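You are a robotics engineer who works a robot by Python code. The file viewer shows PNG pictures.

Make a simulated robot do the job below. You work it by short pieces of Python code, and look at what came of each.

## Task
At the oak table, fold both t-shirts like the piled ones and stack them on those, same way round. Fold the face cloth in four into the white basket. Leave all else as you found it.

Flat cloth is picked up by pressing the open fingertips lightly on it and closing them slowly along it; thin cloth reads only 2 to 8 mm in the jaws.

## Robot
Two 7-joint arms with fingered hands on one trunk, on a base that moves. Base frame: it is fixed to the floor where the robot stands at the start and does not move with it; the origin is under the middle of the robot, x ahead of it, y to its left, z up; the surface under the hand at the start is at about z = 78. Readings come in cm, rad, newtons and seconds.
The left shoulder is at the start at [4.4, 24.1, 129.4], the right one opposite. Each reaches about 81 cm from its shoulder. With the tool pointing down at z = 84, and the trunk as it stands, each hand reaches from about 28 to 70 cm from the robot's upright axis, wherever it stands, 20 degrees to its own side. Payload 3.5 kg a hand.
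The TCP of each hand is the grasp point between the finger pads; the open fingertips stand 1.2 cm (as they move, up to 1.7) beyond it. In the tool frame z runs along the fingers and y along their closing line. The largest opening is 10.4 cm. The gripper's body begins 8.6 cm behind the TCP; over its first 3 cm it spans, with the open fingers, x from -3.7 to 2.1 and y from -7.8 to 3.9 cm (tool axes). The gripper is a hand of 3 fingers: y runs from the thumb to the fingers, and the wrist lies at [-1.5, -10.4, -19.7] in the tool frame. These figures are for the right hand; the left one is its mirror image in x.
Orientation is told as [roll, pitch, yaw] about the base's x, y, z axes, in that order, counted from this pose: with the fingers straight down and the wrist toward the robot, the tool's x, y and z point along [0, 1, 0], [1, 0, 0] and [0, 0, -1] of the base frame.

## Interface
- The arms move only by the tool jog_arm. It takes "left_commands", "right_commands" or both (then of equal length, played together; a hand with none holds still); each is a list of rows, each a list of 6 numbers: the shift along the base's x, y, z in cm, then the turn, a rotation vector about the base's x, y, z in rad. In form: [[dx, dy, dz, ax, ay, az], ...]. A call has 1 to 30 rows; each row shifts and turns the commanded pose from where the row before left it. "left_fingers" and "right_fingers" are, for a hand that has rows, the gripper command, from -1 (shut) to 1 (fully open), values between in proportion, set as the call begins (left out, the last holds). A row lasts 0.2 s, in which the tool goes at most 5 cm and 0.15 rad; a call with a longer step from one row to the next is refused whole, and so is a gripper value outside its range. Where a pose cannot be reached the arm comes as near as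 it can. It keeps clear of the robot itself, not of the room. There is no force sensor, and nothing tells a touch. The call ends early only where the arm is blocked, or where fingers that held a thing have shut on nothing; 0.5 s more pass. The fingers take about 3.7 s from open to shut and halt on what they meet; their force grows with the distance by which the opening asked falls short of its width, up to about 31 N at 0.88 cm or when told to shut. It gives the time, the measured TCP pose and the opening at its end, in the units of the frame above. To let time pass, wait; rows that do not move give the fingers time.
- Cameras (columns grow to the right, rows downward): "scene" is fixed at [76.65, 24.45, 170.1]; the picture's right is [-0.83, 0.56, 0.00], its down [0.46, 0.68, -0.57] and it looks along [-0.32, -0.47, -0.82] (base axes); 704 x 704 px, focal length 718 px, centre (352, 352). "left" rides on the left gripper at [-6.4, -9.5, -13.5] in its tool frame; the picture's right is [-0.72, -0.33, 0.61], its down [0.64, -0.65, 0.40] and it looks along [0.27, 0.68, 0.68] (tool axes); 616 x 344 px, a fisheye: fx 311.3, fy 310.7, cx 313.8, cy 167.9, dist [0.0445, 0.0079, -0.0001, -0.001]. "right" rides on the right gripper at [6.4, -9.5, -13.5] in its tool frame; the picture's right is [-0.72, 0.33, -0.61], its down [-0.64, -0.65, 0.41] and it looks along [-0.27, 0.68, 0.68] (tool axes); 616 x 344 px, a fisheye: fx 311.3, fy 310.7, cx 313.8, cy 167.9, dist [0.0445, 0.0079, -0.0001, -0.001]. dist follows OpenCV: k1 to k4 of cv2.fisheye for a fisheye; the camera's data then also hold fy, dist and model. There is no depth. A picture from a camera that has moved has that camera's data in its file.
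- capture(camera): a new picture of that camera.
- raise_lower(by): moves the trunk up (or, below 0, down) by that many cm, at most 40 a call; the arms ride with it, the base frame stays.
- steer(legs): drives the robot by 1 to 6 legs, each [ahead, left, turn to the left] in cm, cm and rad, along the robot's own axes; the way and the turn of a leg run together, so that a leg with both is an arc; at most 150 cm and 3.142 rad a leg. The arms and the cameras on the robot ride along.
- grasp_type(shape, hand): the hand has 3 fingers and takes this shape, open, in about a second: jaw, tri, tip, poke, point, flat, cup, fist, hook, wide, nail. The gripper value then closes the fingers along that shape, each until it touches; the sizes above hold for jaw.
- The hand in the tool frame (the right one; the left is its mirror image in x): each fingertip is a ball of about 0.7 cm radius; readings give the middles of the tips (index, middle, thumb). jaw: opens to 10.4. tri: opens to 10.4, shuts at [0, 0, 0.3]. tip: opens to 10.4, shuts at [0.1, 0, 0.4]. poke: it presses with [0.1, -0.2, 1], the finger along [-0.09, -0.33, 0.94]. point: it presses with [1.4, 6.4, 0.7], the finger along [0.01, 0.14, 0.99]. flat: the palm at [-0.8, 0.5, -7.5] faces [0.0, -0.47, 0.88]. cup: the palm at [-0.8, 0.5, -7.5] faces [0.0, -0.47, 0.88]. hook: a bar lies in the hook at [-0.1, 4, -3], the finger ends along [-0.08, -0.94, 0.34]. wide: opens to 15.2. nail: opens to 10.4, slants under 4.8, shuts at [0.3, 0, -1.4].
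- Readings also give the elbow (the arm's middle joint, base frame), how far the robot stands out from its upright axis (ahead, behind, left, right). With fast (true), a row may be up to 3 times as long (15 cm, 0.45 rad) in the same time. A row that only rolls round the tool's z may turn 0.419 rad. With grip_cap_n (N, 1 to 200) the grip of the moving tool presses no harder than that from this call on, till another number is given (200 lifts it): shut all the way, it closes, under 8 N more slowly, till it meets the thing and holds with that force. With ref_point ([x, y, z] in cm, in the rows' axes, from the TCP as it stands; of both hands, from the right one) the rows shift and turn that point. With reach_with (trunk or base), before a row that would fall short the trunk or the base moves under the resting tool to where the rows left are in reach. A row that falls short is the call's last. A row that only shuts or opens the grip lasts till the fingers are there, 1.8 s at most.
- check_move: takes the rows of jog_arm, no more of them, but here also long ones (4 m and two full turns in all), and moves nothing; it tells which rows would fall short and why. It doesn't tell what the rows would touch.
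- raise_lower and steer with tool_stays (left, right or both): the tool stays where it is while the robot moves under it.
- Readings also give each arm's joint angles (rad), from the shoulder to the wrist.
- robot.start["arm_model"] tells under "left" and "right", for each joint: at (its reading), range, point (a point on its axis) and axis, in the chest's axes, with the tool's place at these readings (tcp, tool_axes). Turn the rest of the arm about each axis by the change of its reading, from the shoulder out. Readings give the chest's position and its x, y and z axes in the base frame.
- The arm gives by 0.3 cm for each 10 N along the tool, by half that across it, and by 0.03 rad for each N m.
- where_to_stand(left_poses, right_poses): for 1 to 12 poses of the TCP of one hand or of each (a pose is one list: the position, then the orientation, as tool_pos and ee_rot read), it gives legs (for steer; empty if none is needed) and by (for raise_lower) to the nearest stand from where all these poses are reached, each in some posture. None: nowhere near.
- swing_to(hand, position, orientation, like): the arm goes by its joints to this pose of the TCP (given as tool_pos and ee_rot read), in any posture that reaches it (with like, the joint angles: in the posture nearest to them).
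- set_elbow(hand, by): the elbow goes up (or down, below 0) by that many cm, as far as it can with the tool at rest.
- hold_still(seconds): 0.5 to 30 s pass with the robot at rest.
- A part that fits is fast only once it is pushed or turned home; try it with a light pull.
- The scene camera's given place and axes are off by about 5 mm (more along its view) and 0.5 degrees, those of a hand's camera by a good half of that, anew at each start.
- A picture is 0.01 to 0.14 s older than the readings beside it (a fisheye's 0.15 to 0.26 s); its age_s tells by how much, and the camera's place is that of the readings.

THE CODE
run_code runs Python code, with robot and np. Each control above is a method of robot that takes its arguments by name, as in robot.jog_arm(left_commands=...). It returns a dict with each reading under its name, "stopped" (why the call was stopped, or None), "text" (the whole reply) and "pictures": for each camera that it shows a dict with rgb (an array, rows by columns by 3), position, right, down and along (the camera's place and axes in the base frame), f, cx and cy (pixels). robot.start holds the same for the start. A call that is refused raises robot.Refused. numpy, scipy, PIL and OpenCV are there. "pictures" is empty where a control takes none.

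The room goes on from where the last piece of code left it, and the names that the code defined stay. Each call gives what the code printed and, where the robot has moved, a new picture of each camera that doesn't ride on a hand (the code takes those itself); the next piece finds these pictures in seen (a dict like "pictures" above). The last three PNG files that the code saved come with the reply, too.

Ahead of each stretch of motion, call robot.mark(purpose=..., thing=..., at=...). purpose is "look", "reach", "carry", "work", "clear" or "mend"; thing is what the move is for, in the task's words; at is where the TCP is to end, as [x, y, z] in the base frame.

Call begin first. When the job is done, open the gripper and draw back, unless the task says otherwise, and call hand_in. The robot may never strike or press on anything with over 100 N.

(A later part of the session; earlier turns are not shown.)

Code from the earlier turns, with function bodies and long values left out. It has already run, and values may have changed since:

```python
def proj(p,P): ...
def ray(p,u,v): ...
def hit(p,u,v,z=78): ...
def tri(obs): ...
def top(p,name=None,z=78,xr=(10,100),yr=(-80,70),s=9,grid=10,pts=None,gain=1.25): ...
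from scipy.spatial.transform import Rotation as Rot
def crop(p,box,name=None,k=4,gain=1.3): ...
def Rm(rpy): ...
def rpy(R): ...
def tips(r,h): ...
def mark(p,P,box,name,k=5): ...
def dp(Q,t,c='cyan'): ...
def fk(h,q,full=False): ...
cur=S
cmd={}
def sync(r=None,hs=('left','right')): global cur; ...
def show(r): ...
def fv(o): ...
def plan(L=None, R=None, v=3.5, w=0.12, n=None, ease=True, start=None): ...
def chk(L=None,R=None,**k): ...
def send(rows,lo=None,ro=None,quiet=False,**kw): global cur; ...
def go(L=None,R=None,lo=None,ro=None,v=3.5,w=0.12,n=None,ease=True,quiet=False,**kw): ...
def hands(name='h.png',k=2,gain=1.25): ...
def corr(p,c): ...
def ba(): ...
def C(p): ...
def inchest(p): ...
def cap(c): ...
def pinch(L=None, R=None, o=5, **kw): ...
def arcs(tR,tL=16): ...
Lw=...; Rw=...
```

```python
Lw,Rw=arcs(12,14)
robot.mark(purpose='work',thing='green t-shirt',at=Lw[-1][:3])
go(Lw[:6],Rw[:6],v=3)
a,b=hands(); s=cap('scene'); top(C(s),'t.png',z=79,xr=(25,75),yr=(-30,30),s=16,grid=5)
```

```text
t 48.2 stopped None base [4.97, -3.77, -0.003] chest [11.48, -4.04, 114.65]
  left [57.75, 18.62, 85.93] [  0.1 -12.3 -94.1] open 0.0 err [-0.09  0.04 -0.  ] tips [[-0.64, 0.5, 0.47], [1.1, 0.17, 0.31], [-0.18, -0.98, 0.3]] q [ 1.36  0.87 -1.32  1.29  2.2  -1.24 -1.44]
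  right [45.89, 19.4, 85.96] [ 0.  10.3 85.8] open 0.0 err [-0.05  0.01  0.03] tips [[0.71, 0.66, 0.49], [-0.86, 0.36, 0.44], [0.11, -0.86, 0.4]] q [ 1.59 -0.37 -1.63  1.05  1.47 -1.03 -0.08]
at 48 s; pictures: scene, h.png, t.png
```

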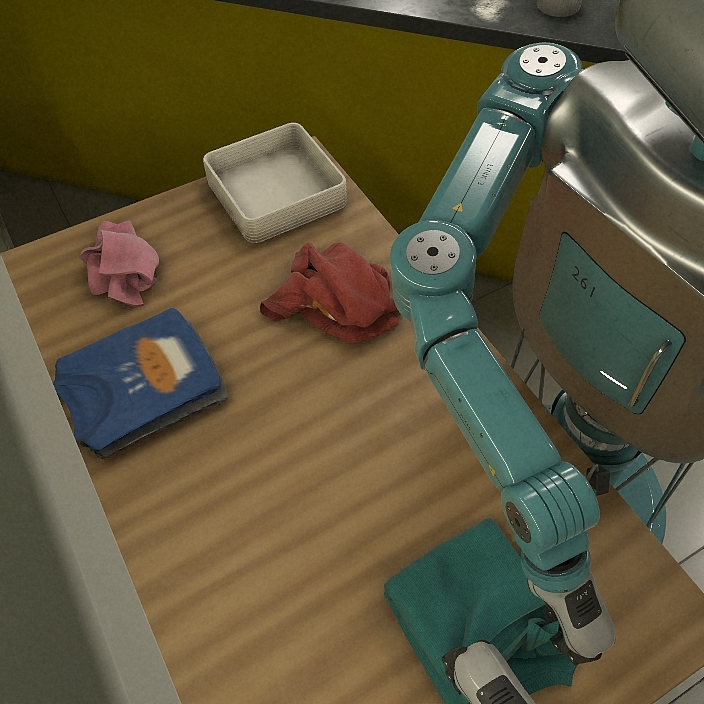

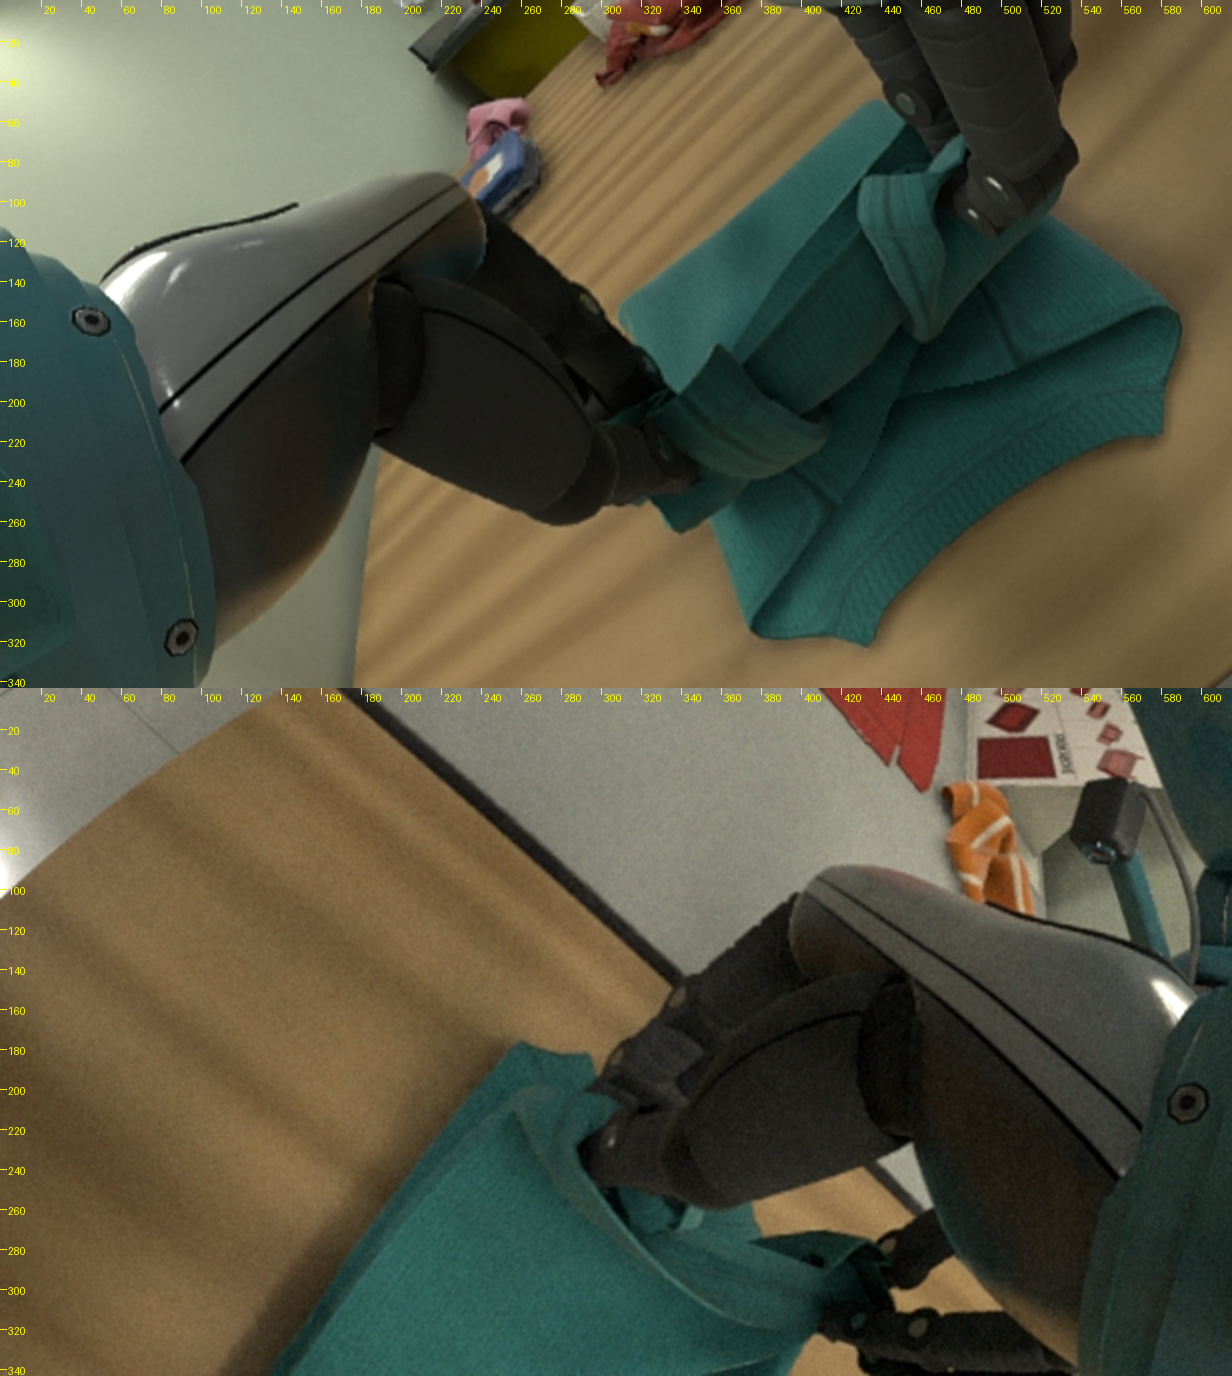

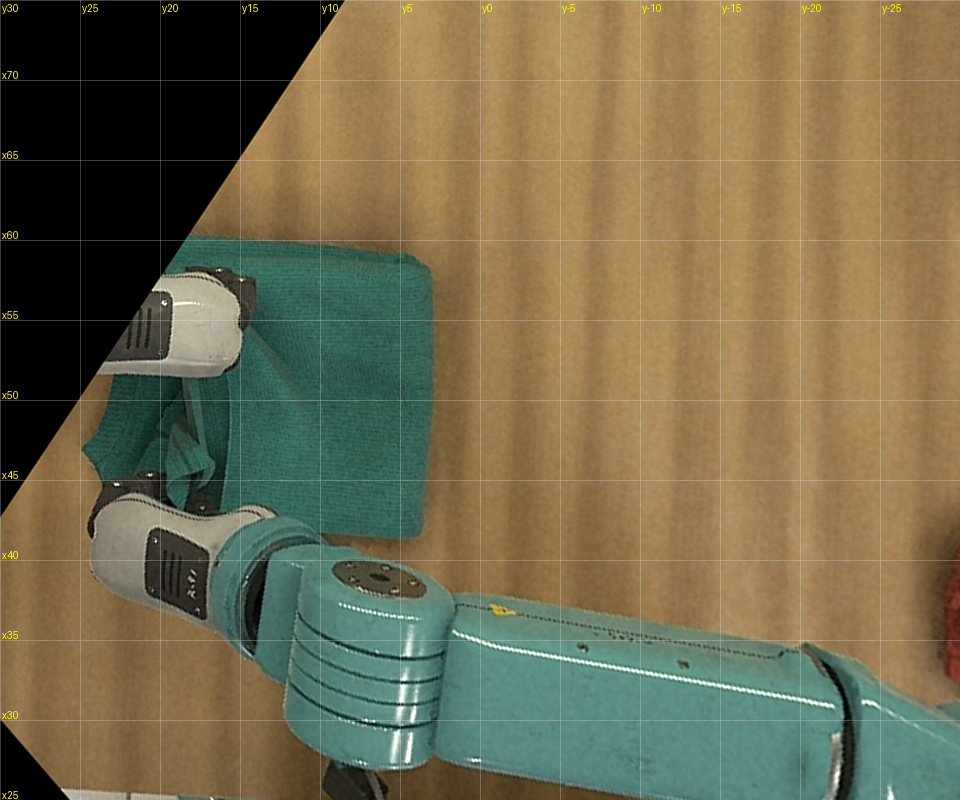

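```python
go([[57.9,18.8,82,0,-18,-94]],[[46,19.6,81.8,0,12,86]],v=1.5)
robot.mark(purpose='clear',thing='green t-shirt',at=[58,21.5,82])
go([[57.9,19.3,82],[58.1,21.5,82,0,-10,-94]],[[46,20.1,81.8],[46.2,22.3,81.8,0,2,86]],lo=3.2,ro=3.2,n=7)
a,b=hands()
```

```text
t 49.4 stopped None base [4.96, -3.76, -0.003] chest [11.45, -4.02, 114.67]
  left [57.83, 18.85, 82.03] [  0.2 -18.1 -94. ] open 0.0 err [-0.07  0.05  0.03] tips [[-0.64, 0.5, 0.47], [1.1, 0.17, 0.31], [-0.18, -0.98, 0.3]] q [ 1.25  0.81 -1.26  1.13  2.28 -1.26 -1.62]
  right [46.01, 19.45, 82.29] [-0.3 11.9 85.8] open 0.0 err [ 0.01 -0.15  0.49] tips [[0.71, 0.66, 0.49], [-0.86, 0.36, 0.44], [0.11, -0.86, 0.4]] q [ 1.47 -0.41 -1.61  0.95  1.38 -1.05 -0.14]
t 50.1 stopped None base [4.96, -3.76, -0.003] chest [11.46, -4.03, 114.67]
  left [57.85, 19.2, 82.06] [  0.3 -18.1 -94.1] open 1.15 err [-0.25 -2.3   0.06] tips [[-0.6, 1.37, 0.52], [1.07, 1.29, 0.47], [-0.15, -1.3, 0.22]] q [ 1.25  0.82 -1.26  1.13  2.28 -1.27 -1.62]
  right [46.0, 19.45, 82.17] [-0.3 11.9 85.8] open 1.38 err [-0.2  -2.85  0.37] tips [[0.59, 1.35, 0.42], [-1.1, 1.55, 0.3], [-0.07, -1.24, 0.19]] q [ 1.47 -0.41 -1.61  0.95  1.38 -1.04 -0.14]
at 50 s; pictures: scene, h.png
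```

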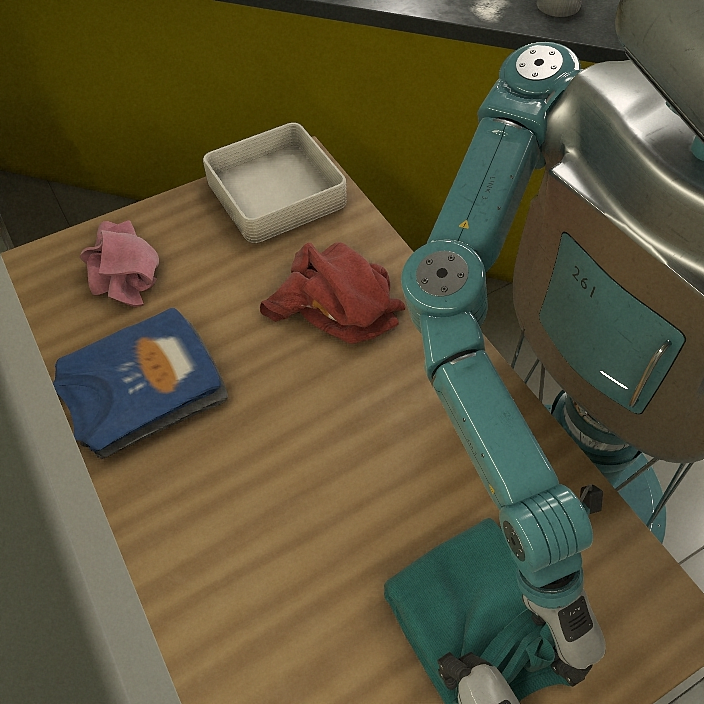

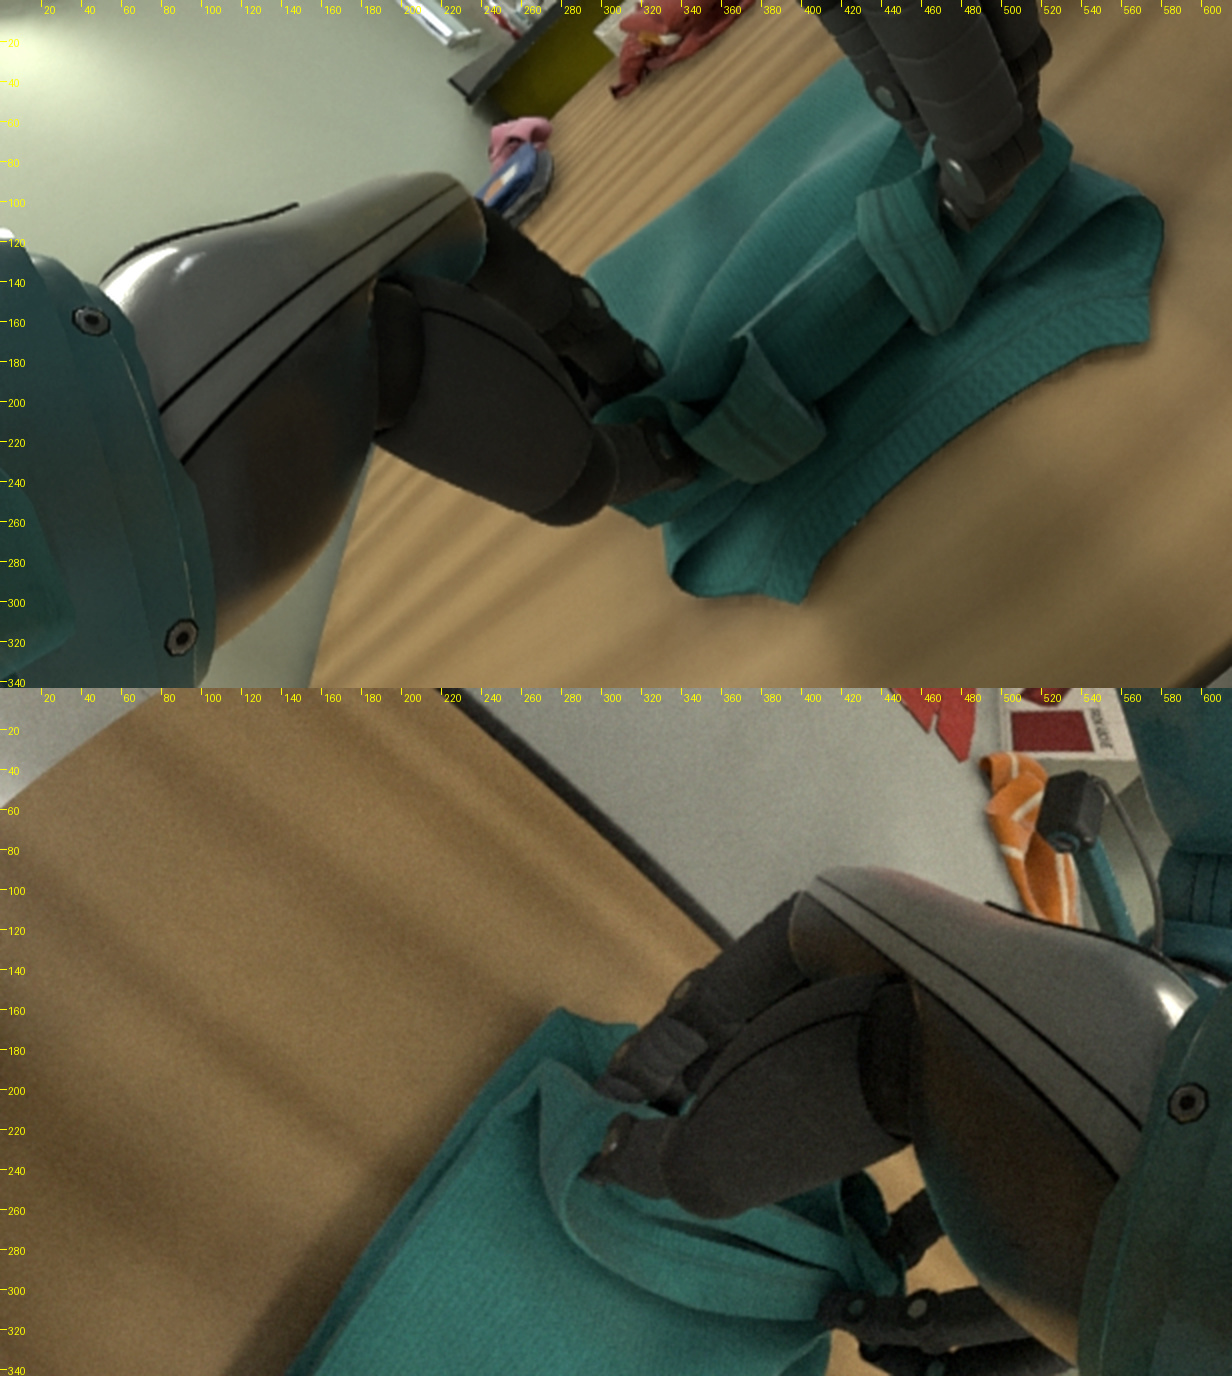

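```python
print(cur['text'][:600])
sync()
Lw=[[57.9,19.6,82,0,-15,-94],[58.1,21.5,82,0,-8,-94]];Rw=[[46,20,82.1,0,8,86],[46.3,22,82,0,0,86]]
if chk(Lw,Rw,n=6):
    go(Lw,Rw,lo=3.2,ro=3.2,n=6)
    a,b=hands()
```

```text
time_s: 50.1
left_tool_pos: [57.85, 19.2, 82.06]
left_ee_rot: [0.005, -0.316, -1.642]
left_opening: 1.15
left_shape: jaw
left_fingertips: [[-0.6, 1.37, 0.52], [1.07, 1.29, 0.47], [-0.15, -1.3, 0.22]]
left_joint angles: [1.246, 0.817, -1.262, 1.129, 2.285, -1.271, -1.625]
left_elbow: [33.6, 40.2, 104.1]
right_tool_pos: [46.0, 19.45, 82.17]
right_ee_rot: [-0.005, 0.208, 1.498]
right_opening: 1.38
right_shape: jaw
right_fingertips: [[0.59, 1.35, 0.42], [-1.1, 1.55, 0.3], [-0.07, -1.24, 0.19]]
right_joint angles: [1.471, -0.412, -1.613, 0.946, 1.377, -1.045, -0.143]
right_elbow: [38.8, -13.4, 106.
6 rows: every row is in reach
t 53.7 stopped None base [4.96, -3.76, -0.003] chest [11.47, -4.04, 114.67]
  left [58.05, 21.56, 81.99] [ -0.5  -8.  -94. ] open 3.39 err [-0.05  0.06 -0.01] tips [[-0.58, 2.45, 0.42], [1.05, 2.22, 0.39], [0.02, -2.38, 0.37]] q [ 1.32  0.84 -1.32  1.18  2.14 -1.27 -1.51]
  right [46.32, 22.01, 82.04] [ 0.3 -0.2 86. ] open 3.26 err [0.02 0.01 0.04] tips [[0.57, 2.29, 0.36], [-1.12, 2.31, 0.41], [-0.03, -2.33, 0.25]] q [ 1.4  -0.34 -1.57  1.02  1.33 -0.86 -0.17]
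at 54 s; pictures: scene, h.png
```

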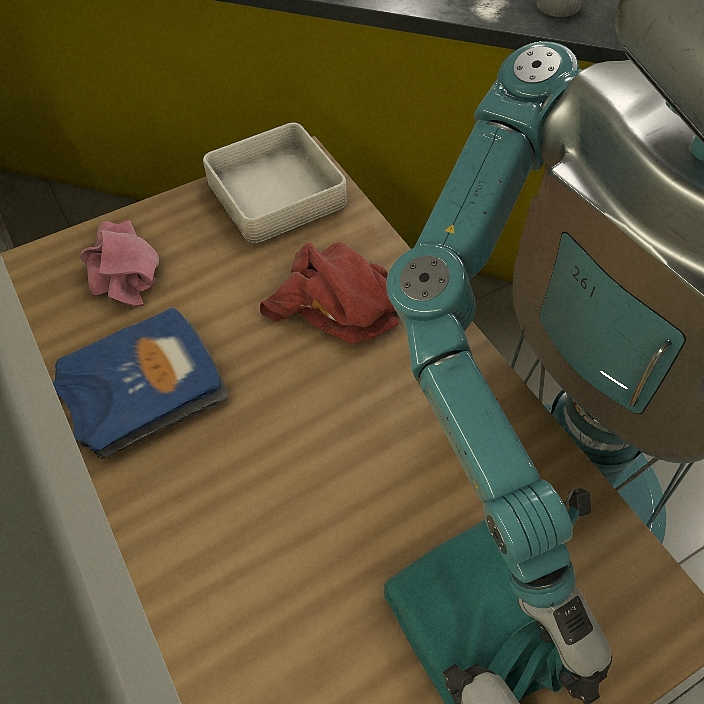

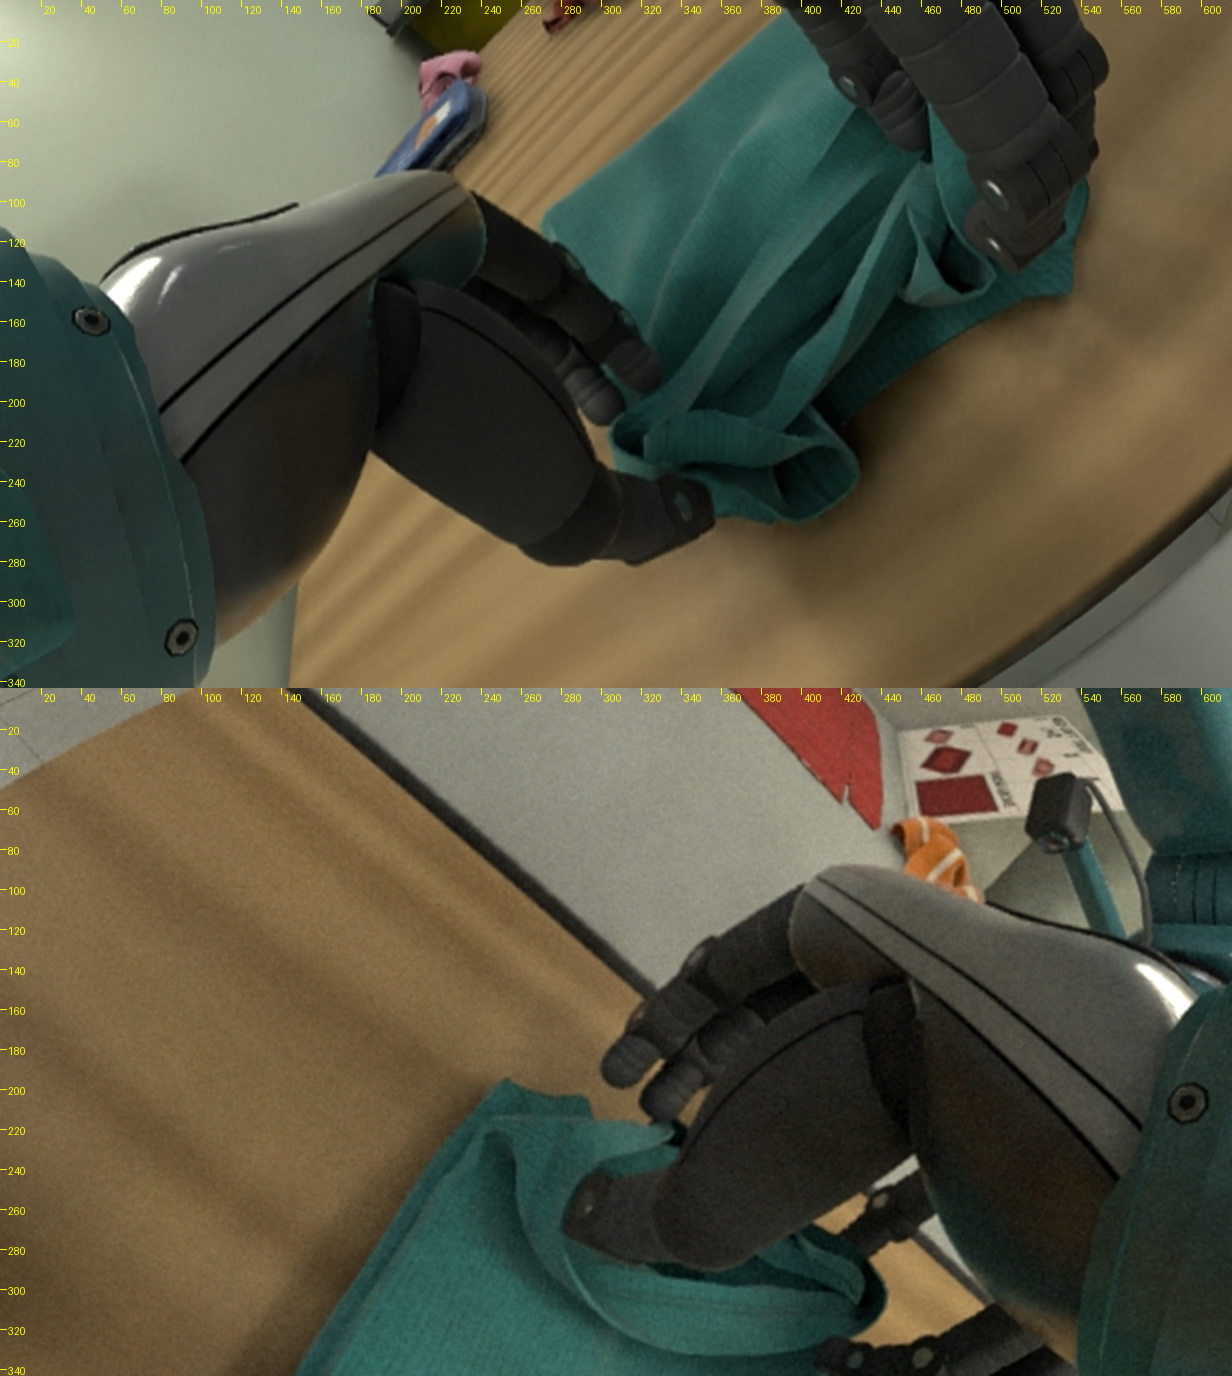

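```python
Lw=[[58.1,22.8,84,0,-4,-94],[58.1,22.5,88,0,0,-94]];Rw=[[46.3,22.6,84.2,0,0,86],[46.3,21,88,0,0,80]]
if chk(Lw,Rw,v=2):
    go(Lw,Rw,v=2)
    a,b=hands(); s=cap('scene'); crop(s,(370,490,650,704),'a.png',k=4,gain=1.6)
```

```text
5 rows: every row is in reach
t 57.9 stopped None base [4.97, -3.76, -0.003] chest [11.44, -4.03, 114.72]
  left [58.07, 22.54, 88.0] [ -0.4  -0.1 -93.9] open 3.39 err [-0.03  0.04  0.  ] tips [[-0.58, 2.45, 0.42], [1.05, 2.22, 0.39], [0.02, -2.38, 0.37]] q [ 1.49  0.89 -1.37  1.33  2.04 -1.32 -1.31]
  right [46.34, 21.02, 88.03] [ 0.2 -0.3 79.8] open 3.23 err [0.04 0.02 0.03] tips [[0.57, 2.29, 0.36], [-1.12, 2.31, 0.41], [-0.03, -2.33, 0.25]] q [ 1.51 -0.27 -1.52  1.22  1.25 -0.95  0.11]
at 59 s; pictures: scene, h.png, a.png
```

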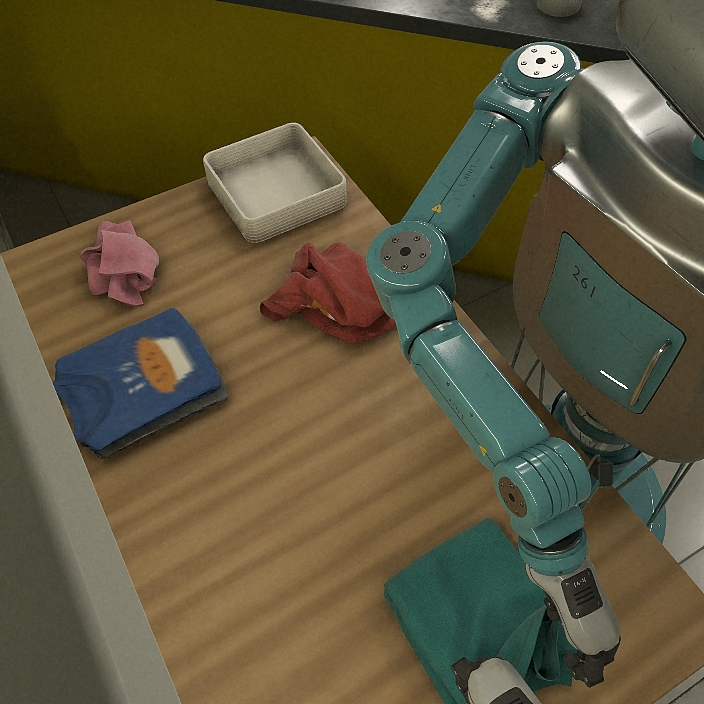

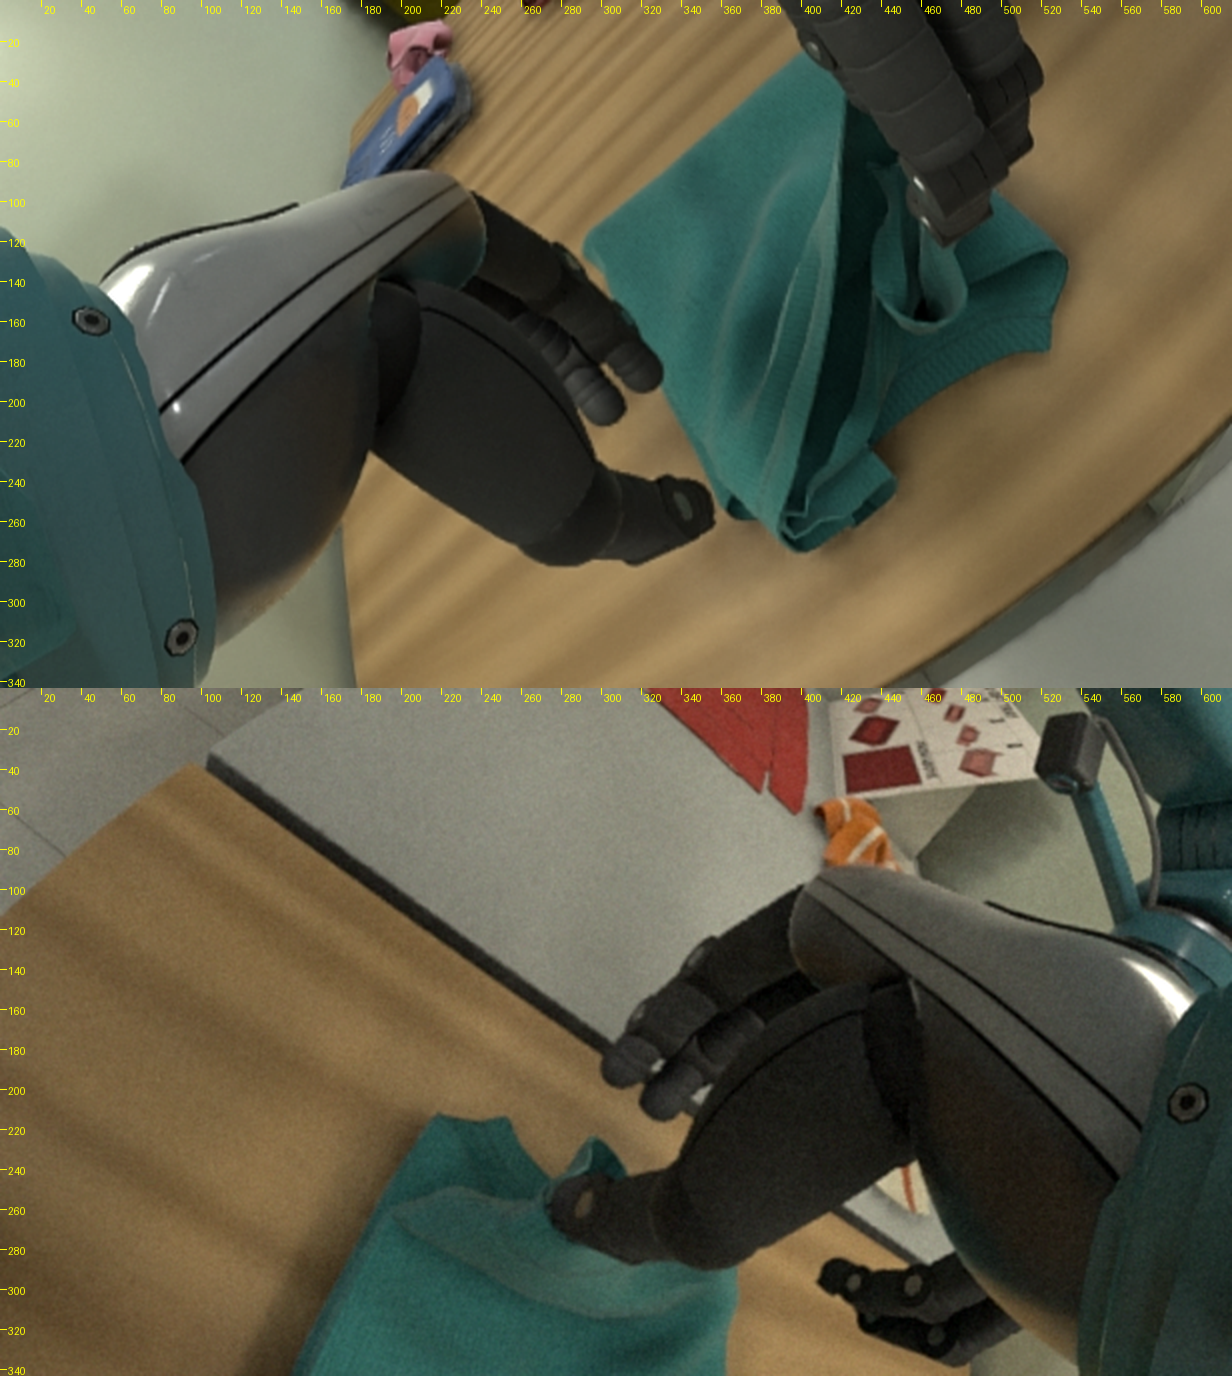

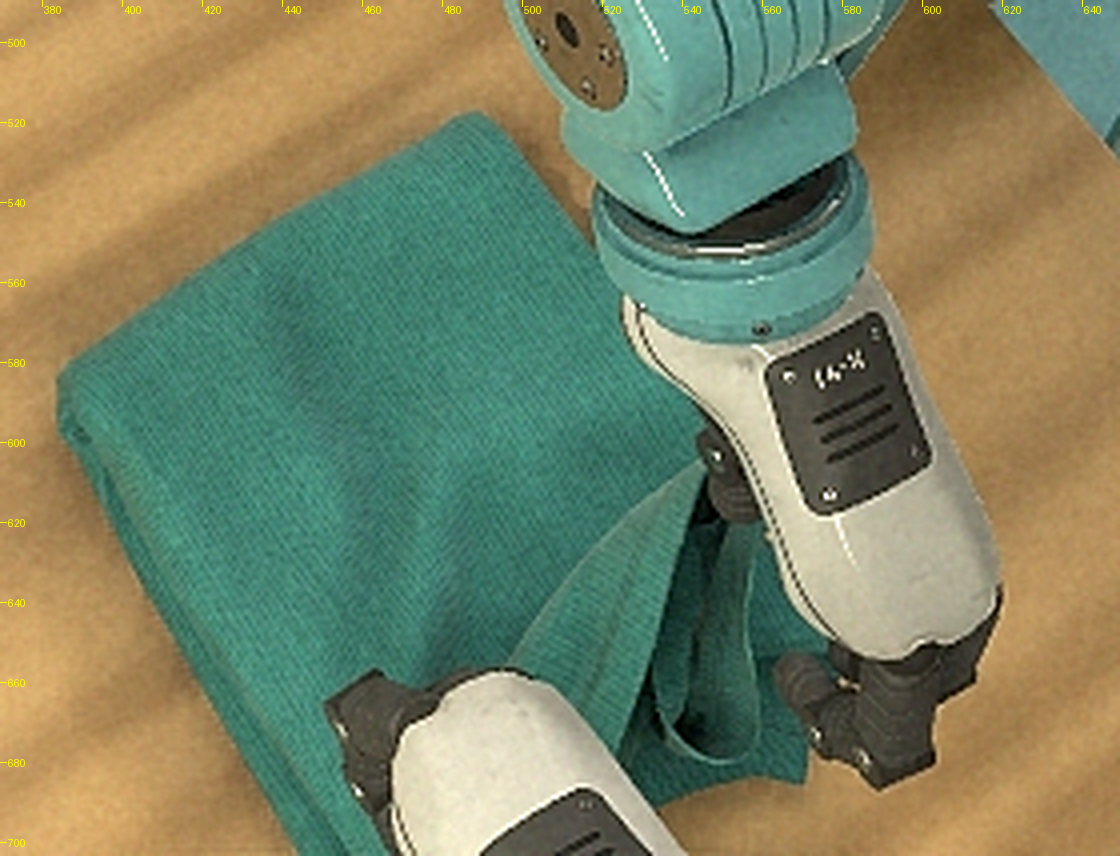

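```python
robot.mark(purpose='mend',thing='green t-shirt',at=[46.5,27.5,85.5])
Rw=[[46.4,24,86.5,0,-8,80],[46.5,27.5,85.5,0,-16,80]]; Lw=[[59,24,89],[60,26,90,0,0,-94]]
if chk(Lw,Rw,v=1.5):
    go(Lw,Rw,v=1.5)
    a,b=hands(); s=cap('scene'); crop(s,(370,490,650,704),'a.png',k=4,gain=1.6)
```

```text
7 rows: every row is in reach
t 61.0 stopped None base [4.97, -3.77, -0.003] chest [11.47, -4.03, 114.62]
  left [60.01, 26.02, 89.99] [ -0.4  -0.2 -94. ] open 3.39 err [ 0.01  0.02 -0.01] tips [[-0.58, 2.45, 0.42], [1.05, 2.22, 0.39], [0.02, -2.38, 0.37]] q [ 1.53  0.86 -1.34  1.15  2.06 -1.45 -1.41]
  right [46.54, 27.46, 85.55] [  0.3 -16.2  79.9] open 3.23 err [ 0.04 -0.04  0.05] tips [[0.57, 2.29, 0.36], [-1.12, 2.31, 0.41], [-0.03, -2.33, 0.25]] q [ 1.36 -0.34 -1.55  1.08  1.13 -0.6   0.06]
at 61 s; pictures: scene, h.png, a.png
```

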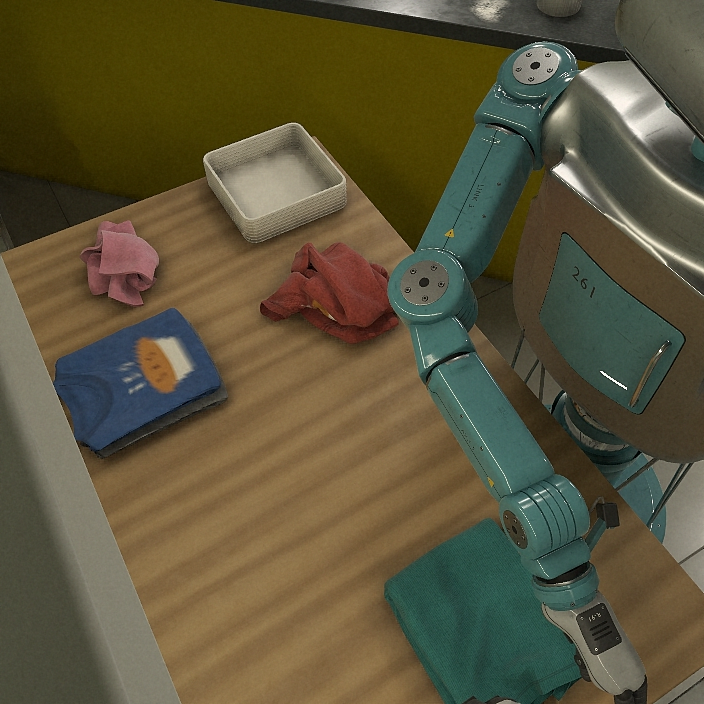

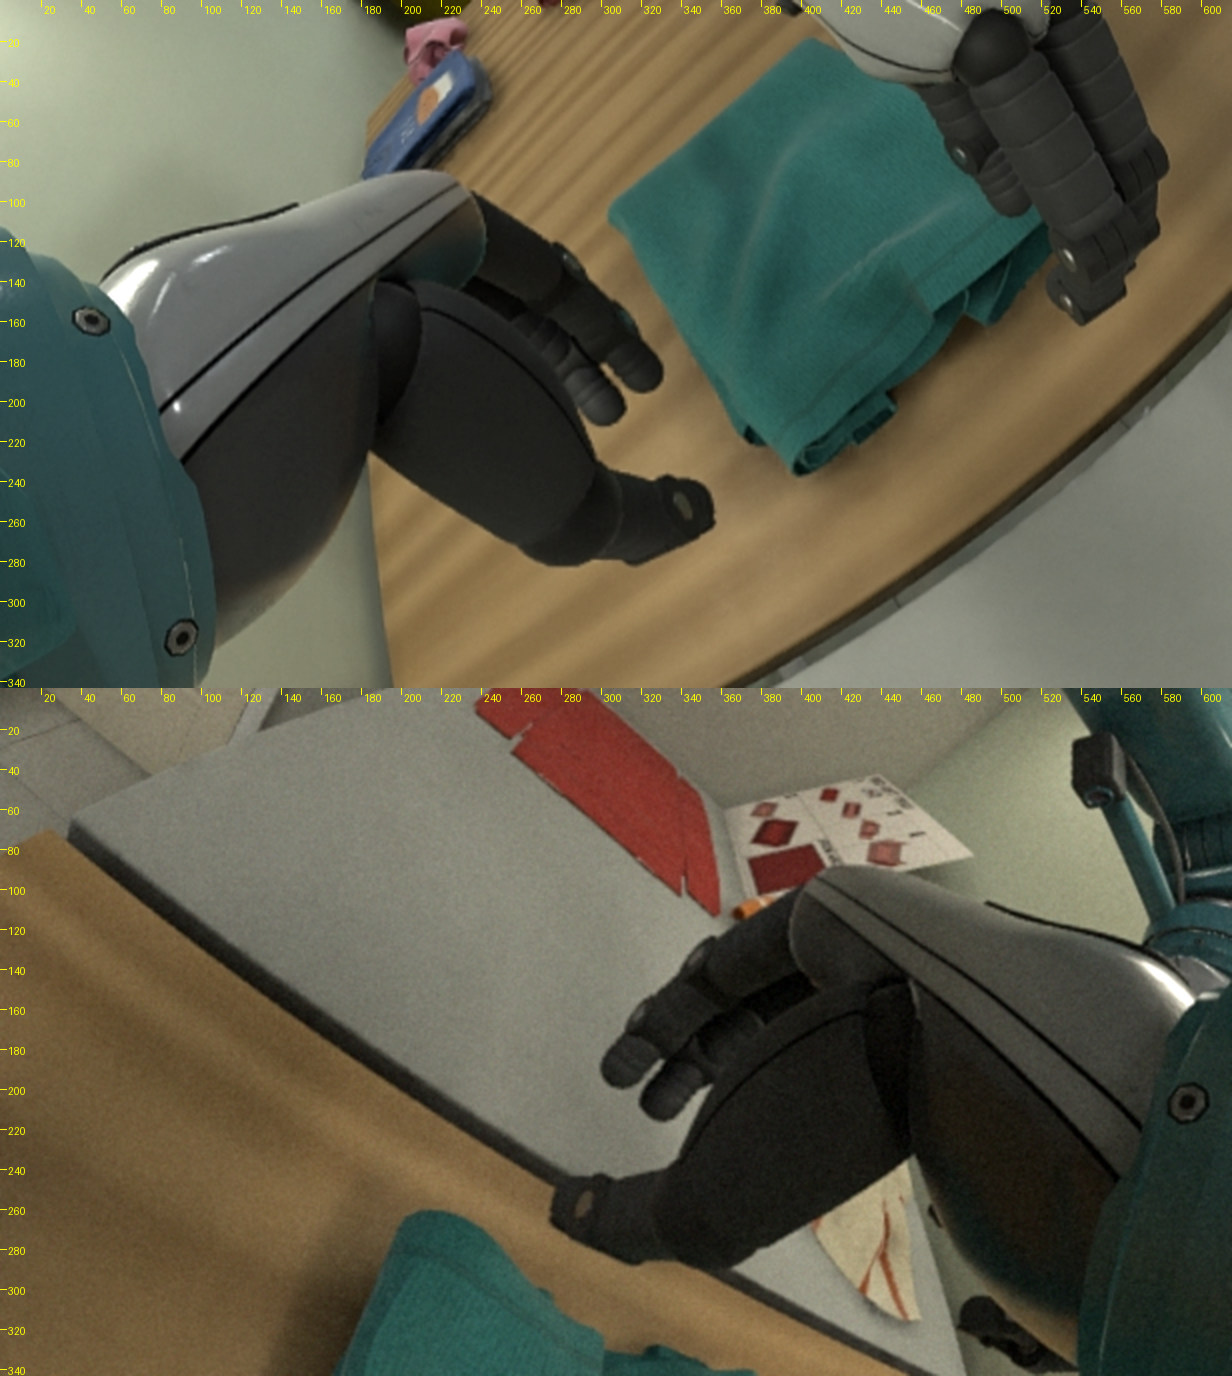

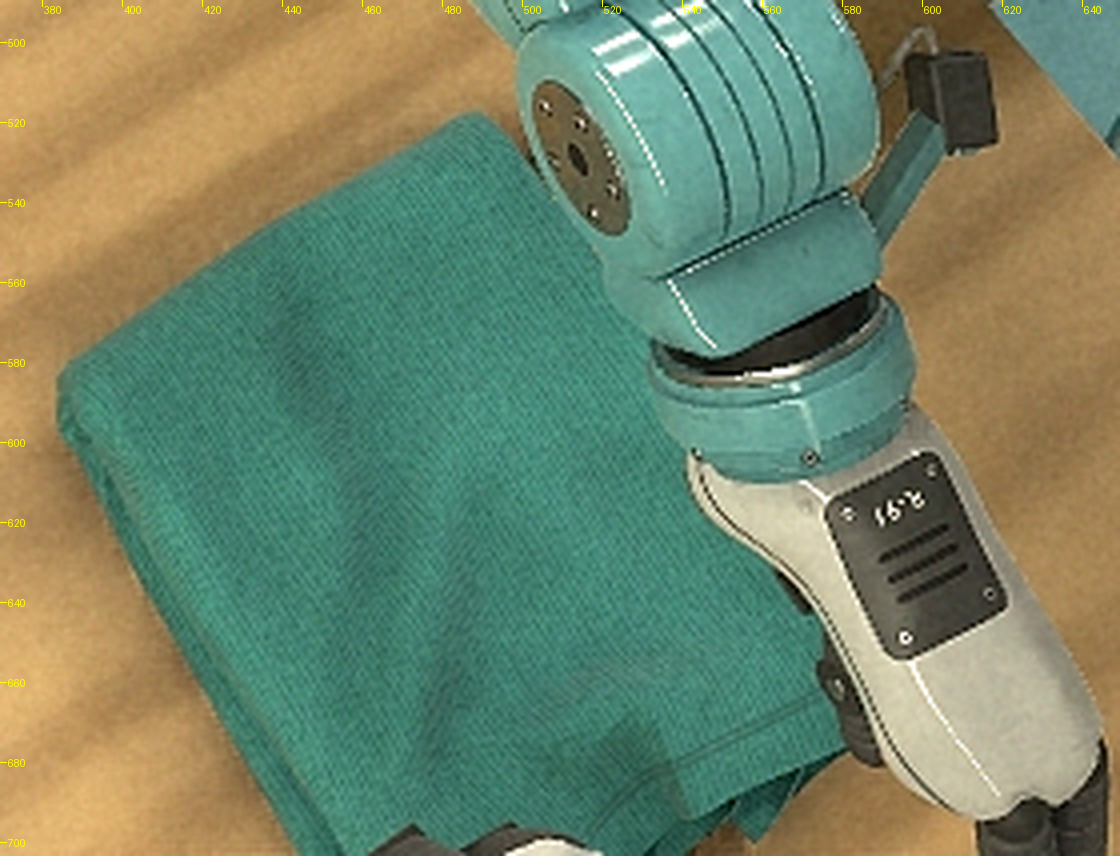

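```python
top(C(s),'t.png',z=80.3,xr=(35,65),yr=(-5,30),s=20,grid=5); top(C(a),'t2.png',z=80.3,xr=(35,65),yr=(-5,30),s=20,grid=5)
for yR,yL in((-70,-112),(-60,-112),(-50,-108)):
    Lw=[[61,18,90,0,0,-100],[58,8,88,0,0,yL],[56.2,4.7,83,0,0,yL],[56.2,4.7,79.2]]
    Rw=[[44,15,90,0,0,30],[44,5,88,0,0,yR+15],[44.5,5.2,83,0,0,yR],[44.5,5.2,79.2]]
    chk(Lw,Rw,v=3.5,w=.13)
```

```text
24 rows: right hand would fall short: row 22 (row 22: joint 2, 6 at its end (1 is at the shoulder); short by 0.9 cm and 0.035 rad; no clear posture reaches the last pose from here; it does with the base 7.1 cm ahead and 7.1 to the left; it does with the tool turned by [0.244, 0.087, 0.0] rad about the base axes; with reach_with the robot looks for a place from which the rows are in reach)
22 rows: every row is in reach
21 rows: every row is in reach
at 61 s; pictures: scene, t.png, t2.png
```

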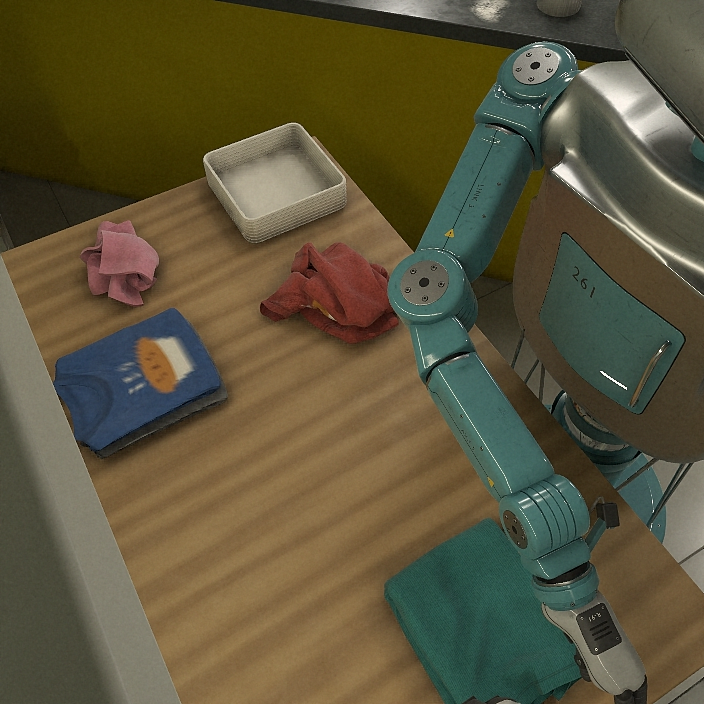

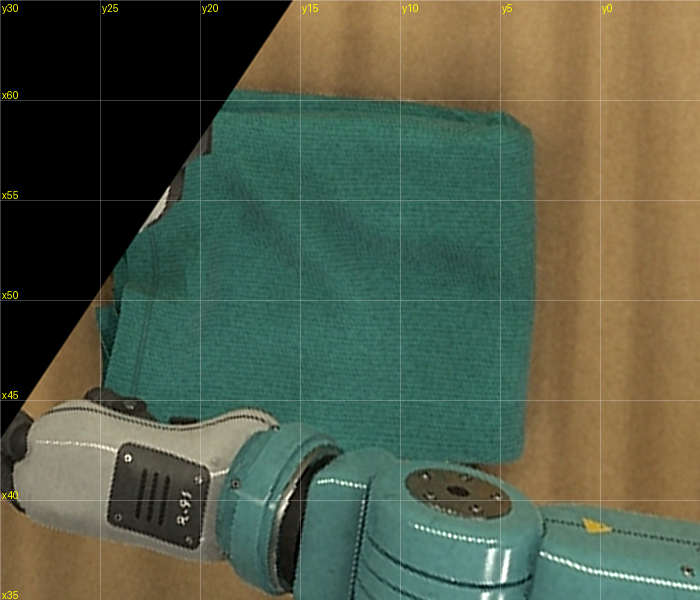

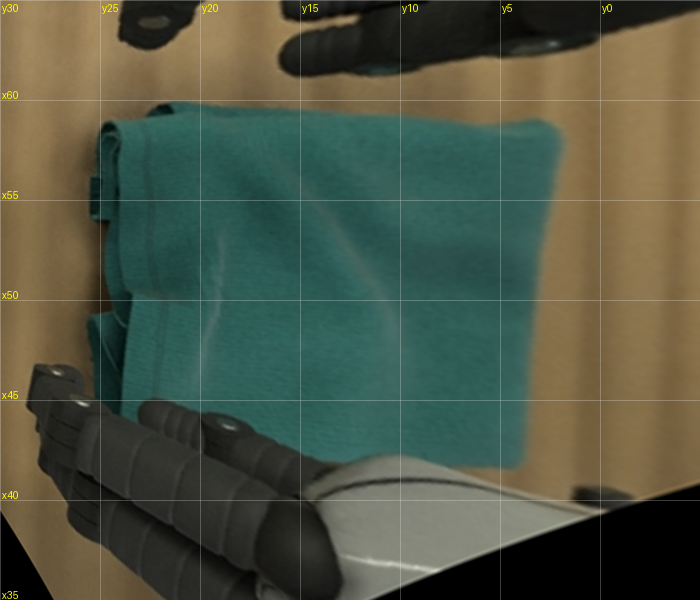

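```python
Lw=[[61,18,90.5,0,0,-100],[58.5,8,88,0,0,-108],[56,4.3,84,0,0,-108]]
Rw=[[44,16,90,0,0,30],[44,5,88,0,0,-45],[45.4,4.8,84,0,0,-60]]
if chk(Lw+[[56,4.3,79.3],[56.8,6.8,79.3]],Rw+[[45.4,4.8,79.3],[44.1,7.1,79.3]],v=3.5,w=.13):
    robot.mark(purpose='reach',thing='green t-shirt',at=[56,4.3,79.3])
    go(Lw,Rw,v=3.5,w=.13,lo=5.5,ro=5.5); print(cur['left_elbow'],cur['right_elbow'])
    a,b=hands()
    top(C(a),'t.png',z=80,xr=(35,65),yr=(-10,20),s=20,grid=5,pts=tips(cur,'left'));top(C(b),'t2.png',z=80,xr=(35,65),yr=(-10,20),s=20,grid=5,pts=tips(cur,'right'))
```

```text
23 rows: right hand would fall short: row 23 (row 23: joint 2, 6 at its end (1 is at the shoulder); short by 1.5 cm and 0.0 rad; no clear posture reaches the last pose from here; it does with the base 7.1 cm ahead and 7.1 to the left; it does with the tool turned by [0.227, 0.122, 0.0] rad about the base axes; with reach_with the robot looks for a place from which the rows are in reach)
at 61 s; pictures: scene
```

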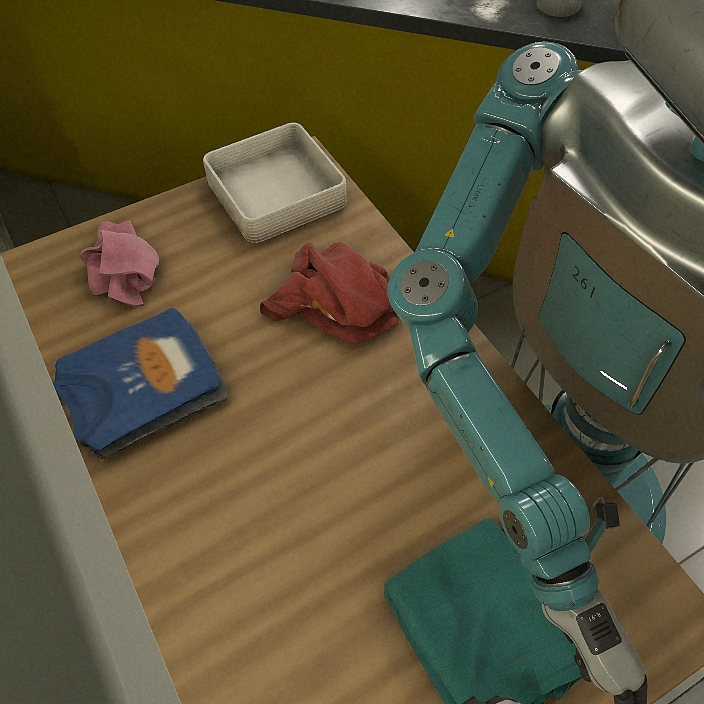

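```python
def rigid(P0,M0,M,th,tilt=0,axis=(0,1,0)):
    # pose P0=[x,y,z,r,p,y] carried with the pair: turned th about z round M0, tilted about axis, moved to M
    Q=Rot.from_rotvec(np.radians(tilt)*np.array(axis,float)).as_matrix()@Rot.from_euler('z',th,degrees=True).as_matrix()
    p=np.array(M,float)+Q@(np.array(P0[:3],float)-M0)
    return list(p)+list(np.degrees(rpy(Q@Rm(np.radians(P0[3:6])))))
for yR in(-55,-50,-45):
    d=np.array([np.cos(np.radians(yR)),np.sin(np.radians(yR))]); th_=np.array([43.7,7.9]); c=th_+3.55*d; c2=th_+0.9*d
    Lw=[[61,18,90.5,0,0,-100],[58.5,8,88,0,0,-105],[56,4.3,84,0,0,-105],[56,4.3,79.3],[56.7,6.8,79.3,0,0,-105]]
    Rw=[[44,16,90,0,0,30],[44,5,88,0,0,-40],[*c,84,0,0,yR],[*c,79.3],[*c2,79.3,0,0,yR]]
    M0=(np.array(Lw[-1][:3])+Rw[-1][:3])/2; PL,PR=Lw[-1],Rw[-1]
    for M,th in(([51,6,86],0),([52,4,94],3),([54,0,101],15),([58,-8,105],60),([62,-14,106],93)):
        Lw.append(rigid(PL,M0,M,th)); Rw.append(rigid(PR,M0,M,th))
    print(yR,c,c2); chk(Lw,Rw,v=5,w=.2)
```

```text
-55 [45.73619635  4.99201024] [44.21621879  7.16276316]
27 rows: right hand would fall short: row 15 (row 15: joint 2, 6 at its end (1 is at the shoulder); short by 0.6 cm and 0.0 rad; another posture of the arm reaches the last pose; with reach_with the robot looks for a place from which the rows are in reach)
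-50 [45.98189601  5.18054223] [44.27850885  7.21056   ]
27 rows: every row is in reach
-45 [46.21022907  5.38977093] [44.3363961  7.2636039]
27 rows: every row is in reach
at 61 s; pictures: scene
```

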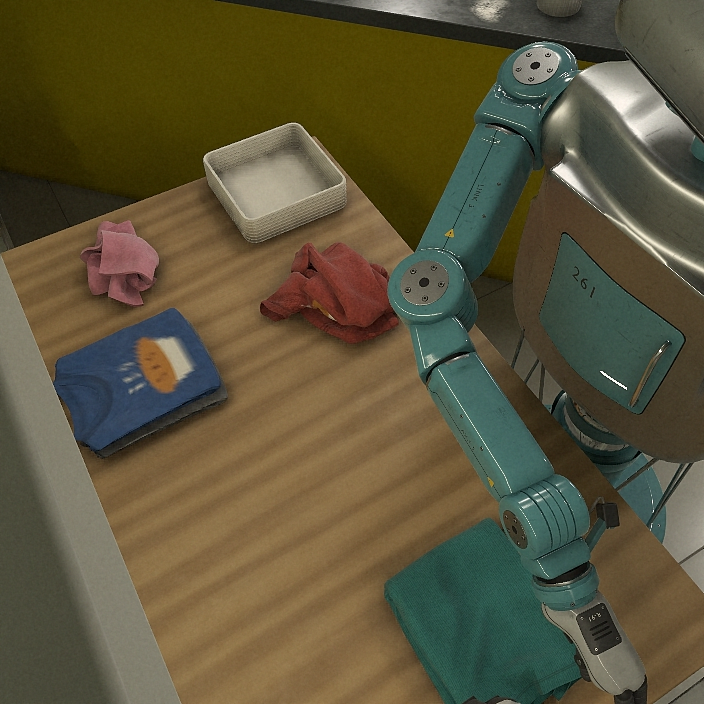

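```python
_send=send
def send(rows,lo=None,ro=None,quiet=False,**kw):
    r=_send(rows,lo,ro,quiet,**kw)
    bad=[h for h in rows if np.linalg.norm(np.array(r[h+'_tool_pos'])-cmd[h][0])>1.3]
    if bad: print('!! fell short',bad,[l for l in r['text'].split('\n') if ':' not in l[:26] or 'short' in l]); sync(r)
    return r
yR=-54; d=np.array([np.cos(np.radians(yR)),np.sin(np.radians(yR))]); th_=np.array([43.8,7.7]); c=th_+3.55*d; c2=th_+0.9*d
Lw=[[61,18,90.5,0,0,-100],[58.5,8,88,0,2,-105],[56.1,4.3,84,0,3,-105]]
Rw=[[44,16,90,0,0,30],[44,5,88,0,2,-40],[*c,84,0,4,yR]]
if chk(Lw+[[56.1,4.3,79.4],[56.8,6.8,79.4]],Rw+[[*c,79.4],[*c2,79.4]],v=3.5,w=.13):
    robot.mark(purpose='reach',thing='green t-shirt',at=[56.1,4.3,79.4])
    go(Lw,Rw,v=3.5,w=.13,lo=5.5,ro=5.5); print(cur['left_elbow'],cur['right_elbow'])
    a,b=hands()
    top(C(a),'t.png',z=80,xr=(35,65),yr=(-10,20),s=20,grid=5,pts=tips(cur,'left'));top(C(b),'t2.png',z=80,xr=(35,65),yr=(-10,20),s=20,grid=5,pts=tips(cur,'right'))
```

```text
22 rows: every row is in reach
t 65.6 stopped None base [4.96, -3.76, -0.003] chest [11.45, -4.02, 114.69]
  left [56.06, 4.29, 83.92] [  -0.3    2.8 -104.9] open 5.38 err [-0.04 -0.01 -0.08] tips [[-0.61, 3.34, 0.39], [1.18, 3.48, 0.41], [0.06, -3.65, 0.25]] q [ 1.48  0.52 -1.48  1.39  1.87 -1.17 -1.09]
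  right [45.94, 4.79, 84.02] [  0.2   3.9 -54.2] open 5.38 err [ 0.05 -0.04  0.02] tips [[0.61, 3.38, 0.35], [-1.1, 3.47, 0.42], [0.0, -3.64, 0.34]] q [ 1.54 -0.3  -1.71  1.4   1.1  -1.97  2.62]
[40.1, 32.4, 107.1] [40.7, -16.5, 108.0]
at 66 s; pictures: scene, h.png, t.png, t2.png
```

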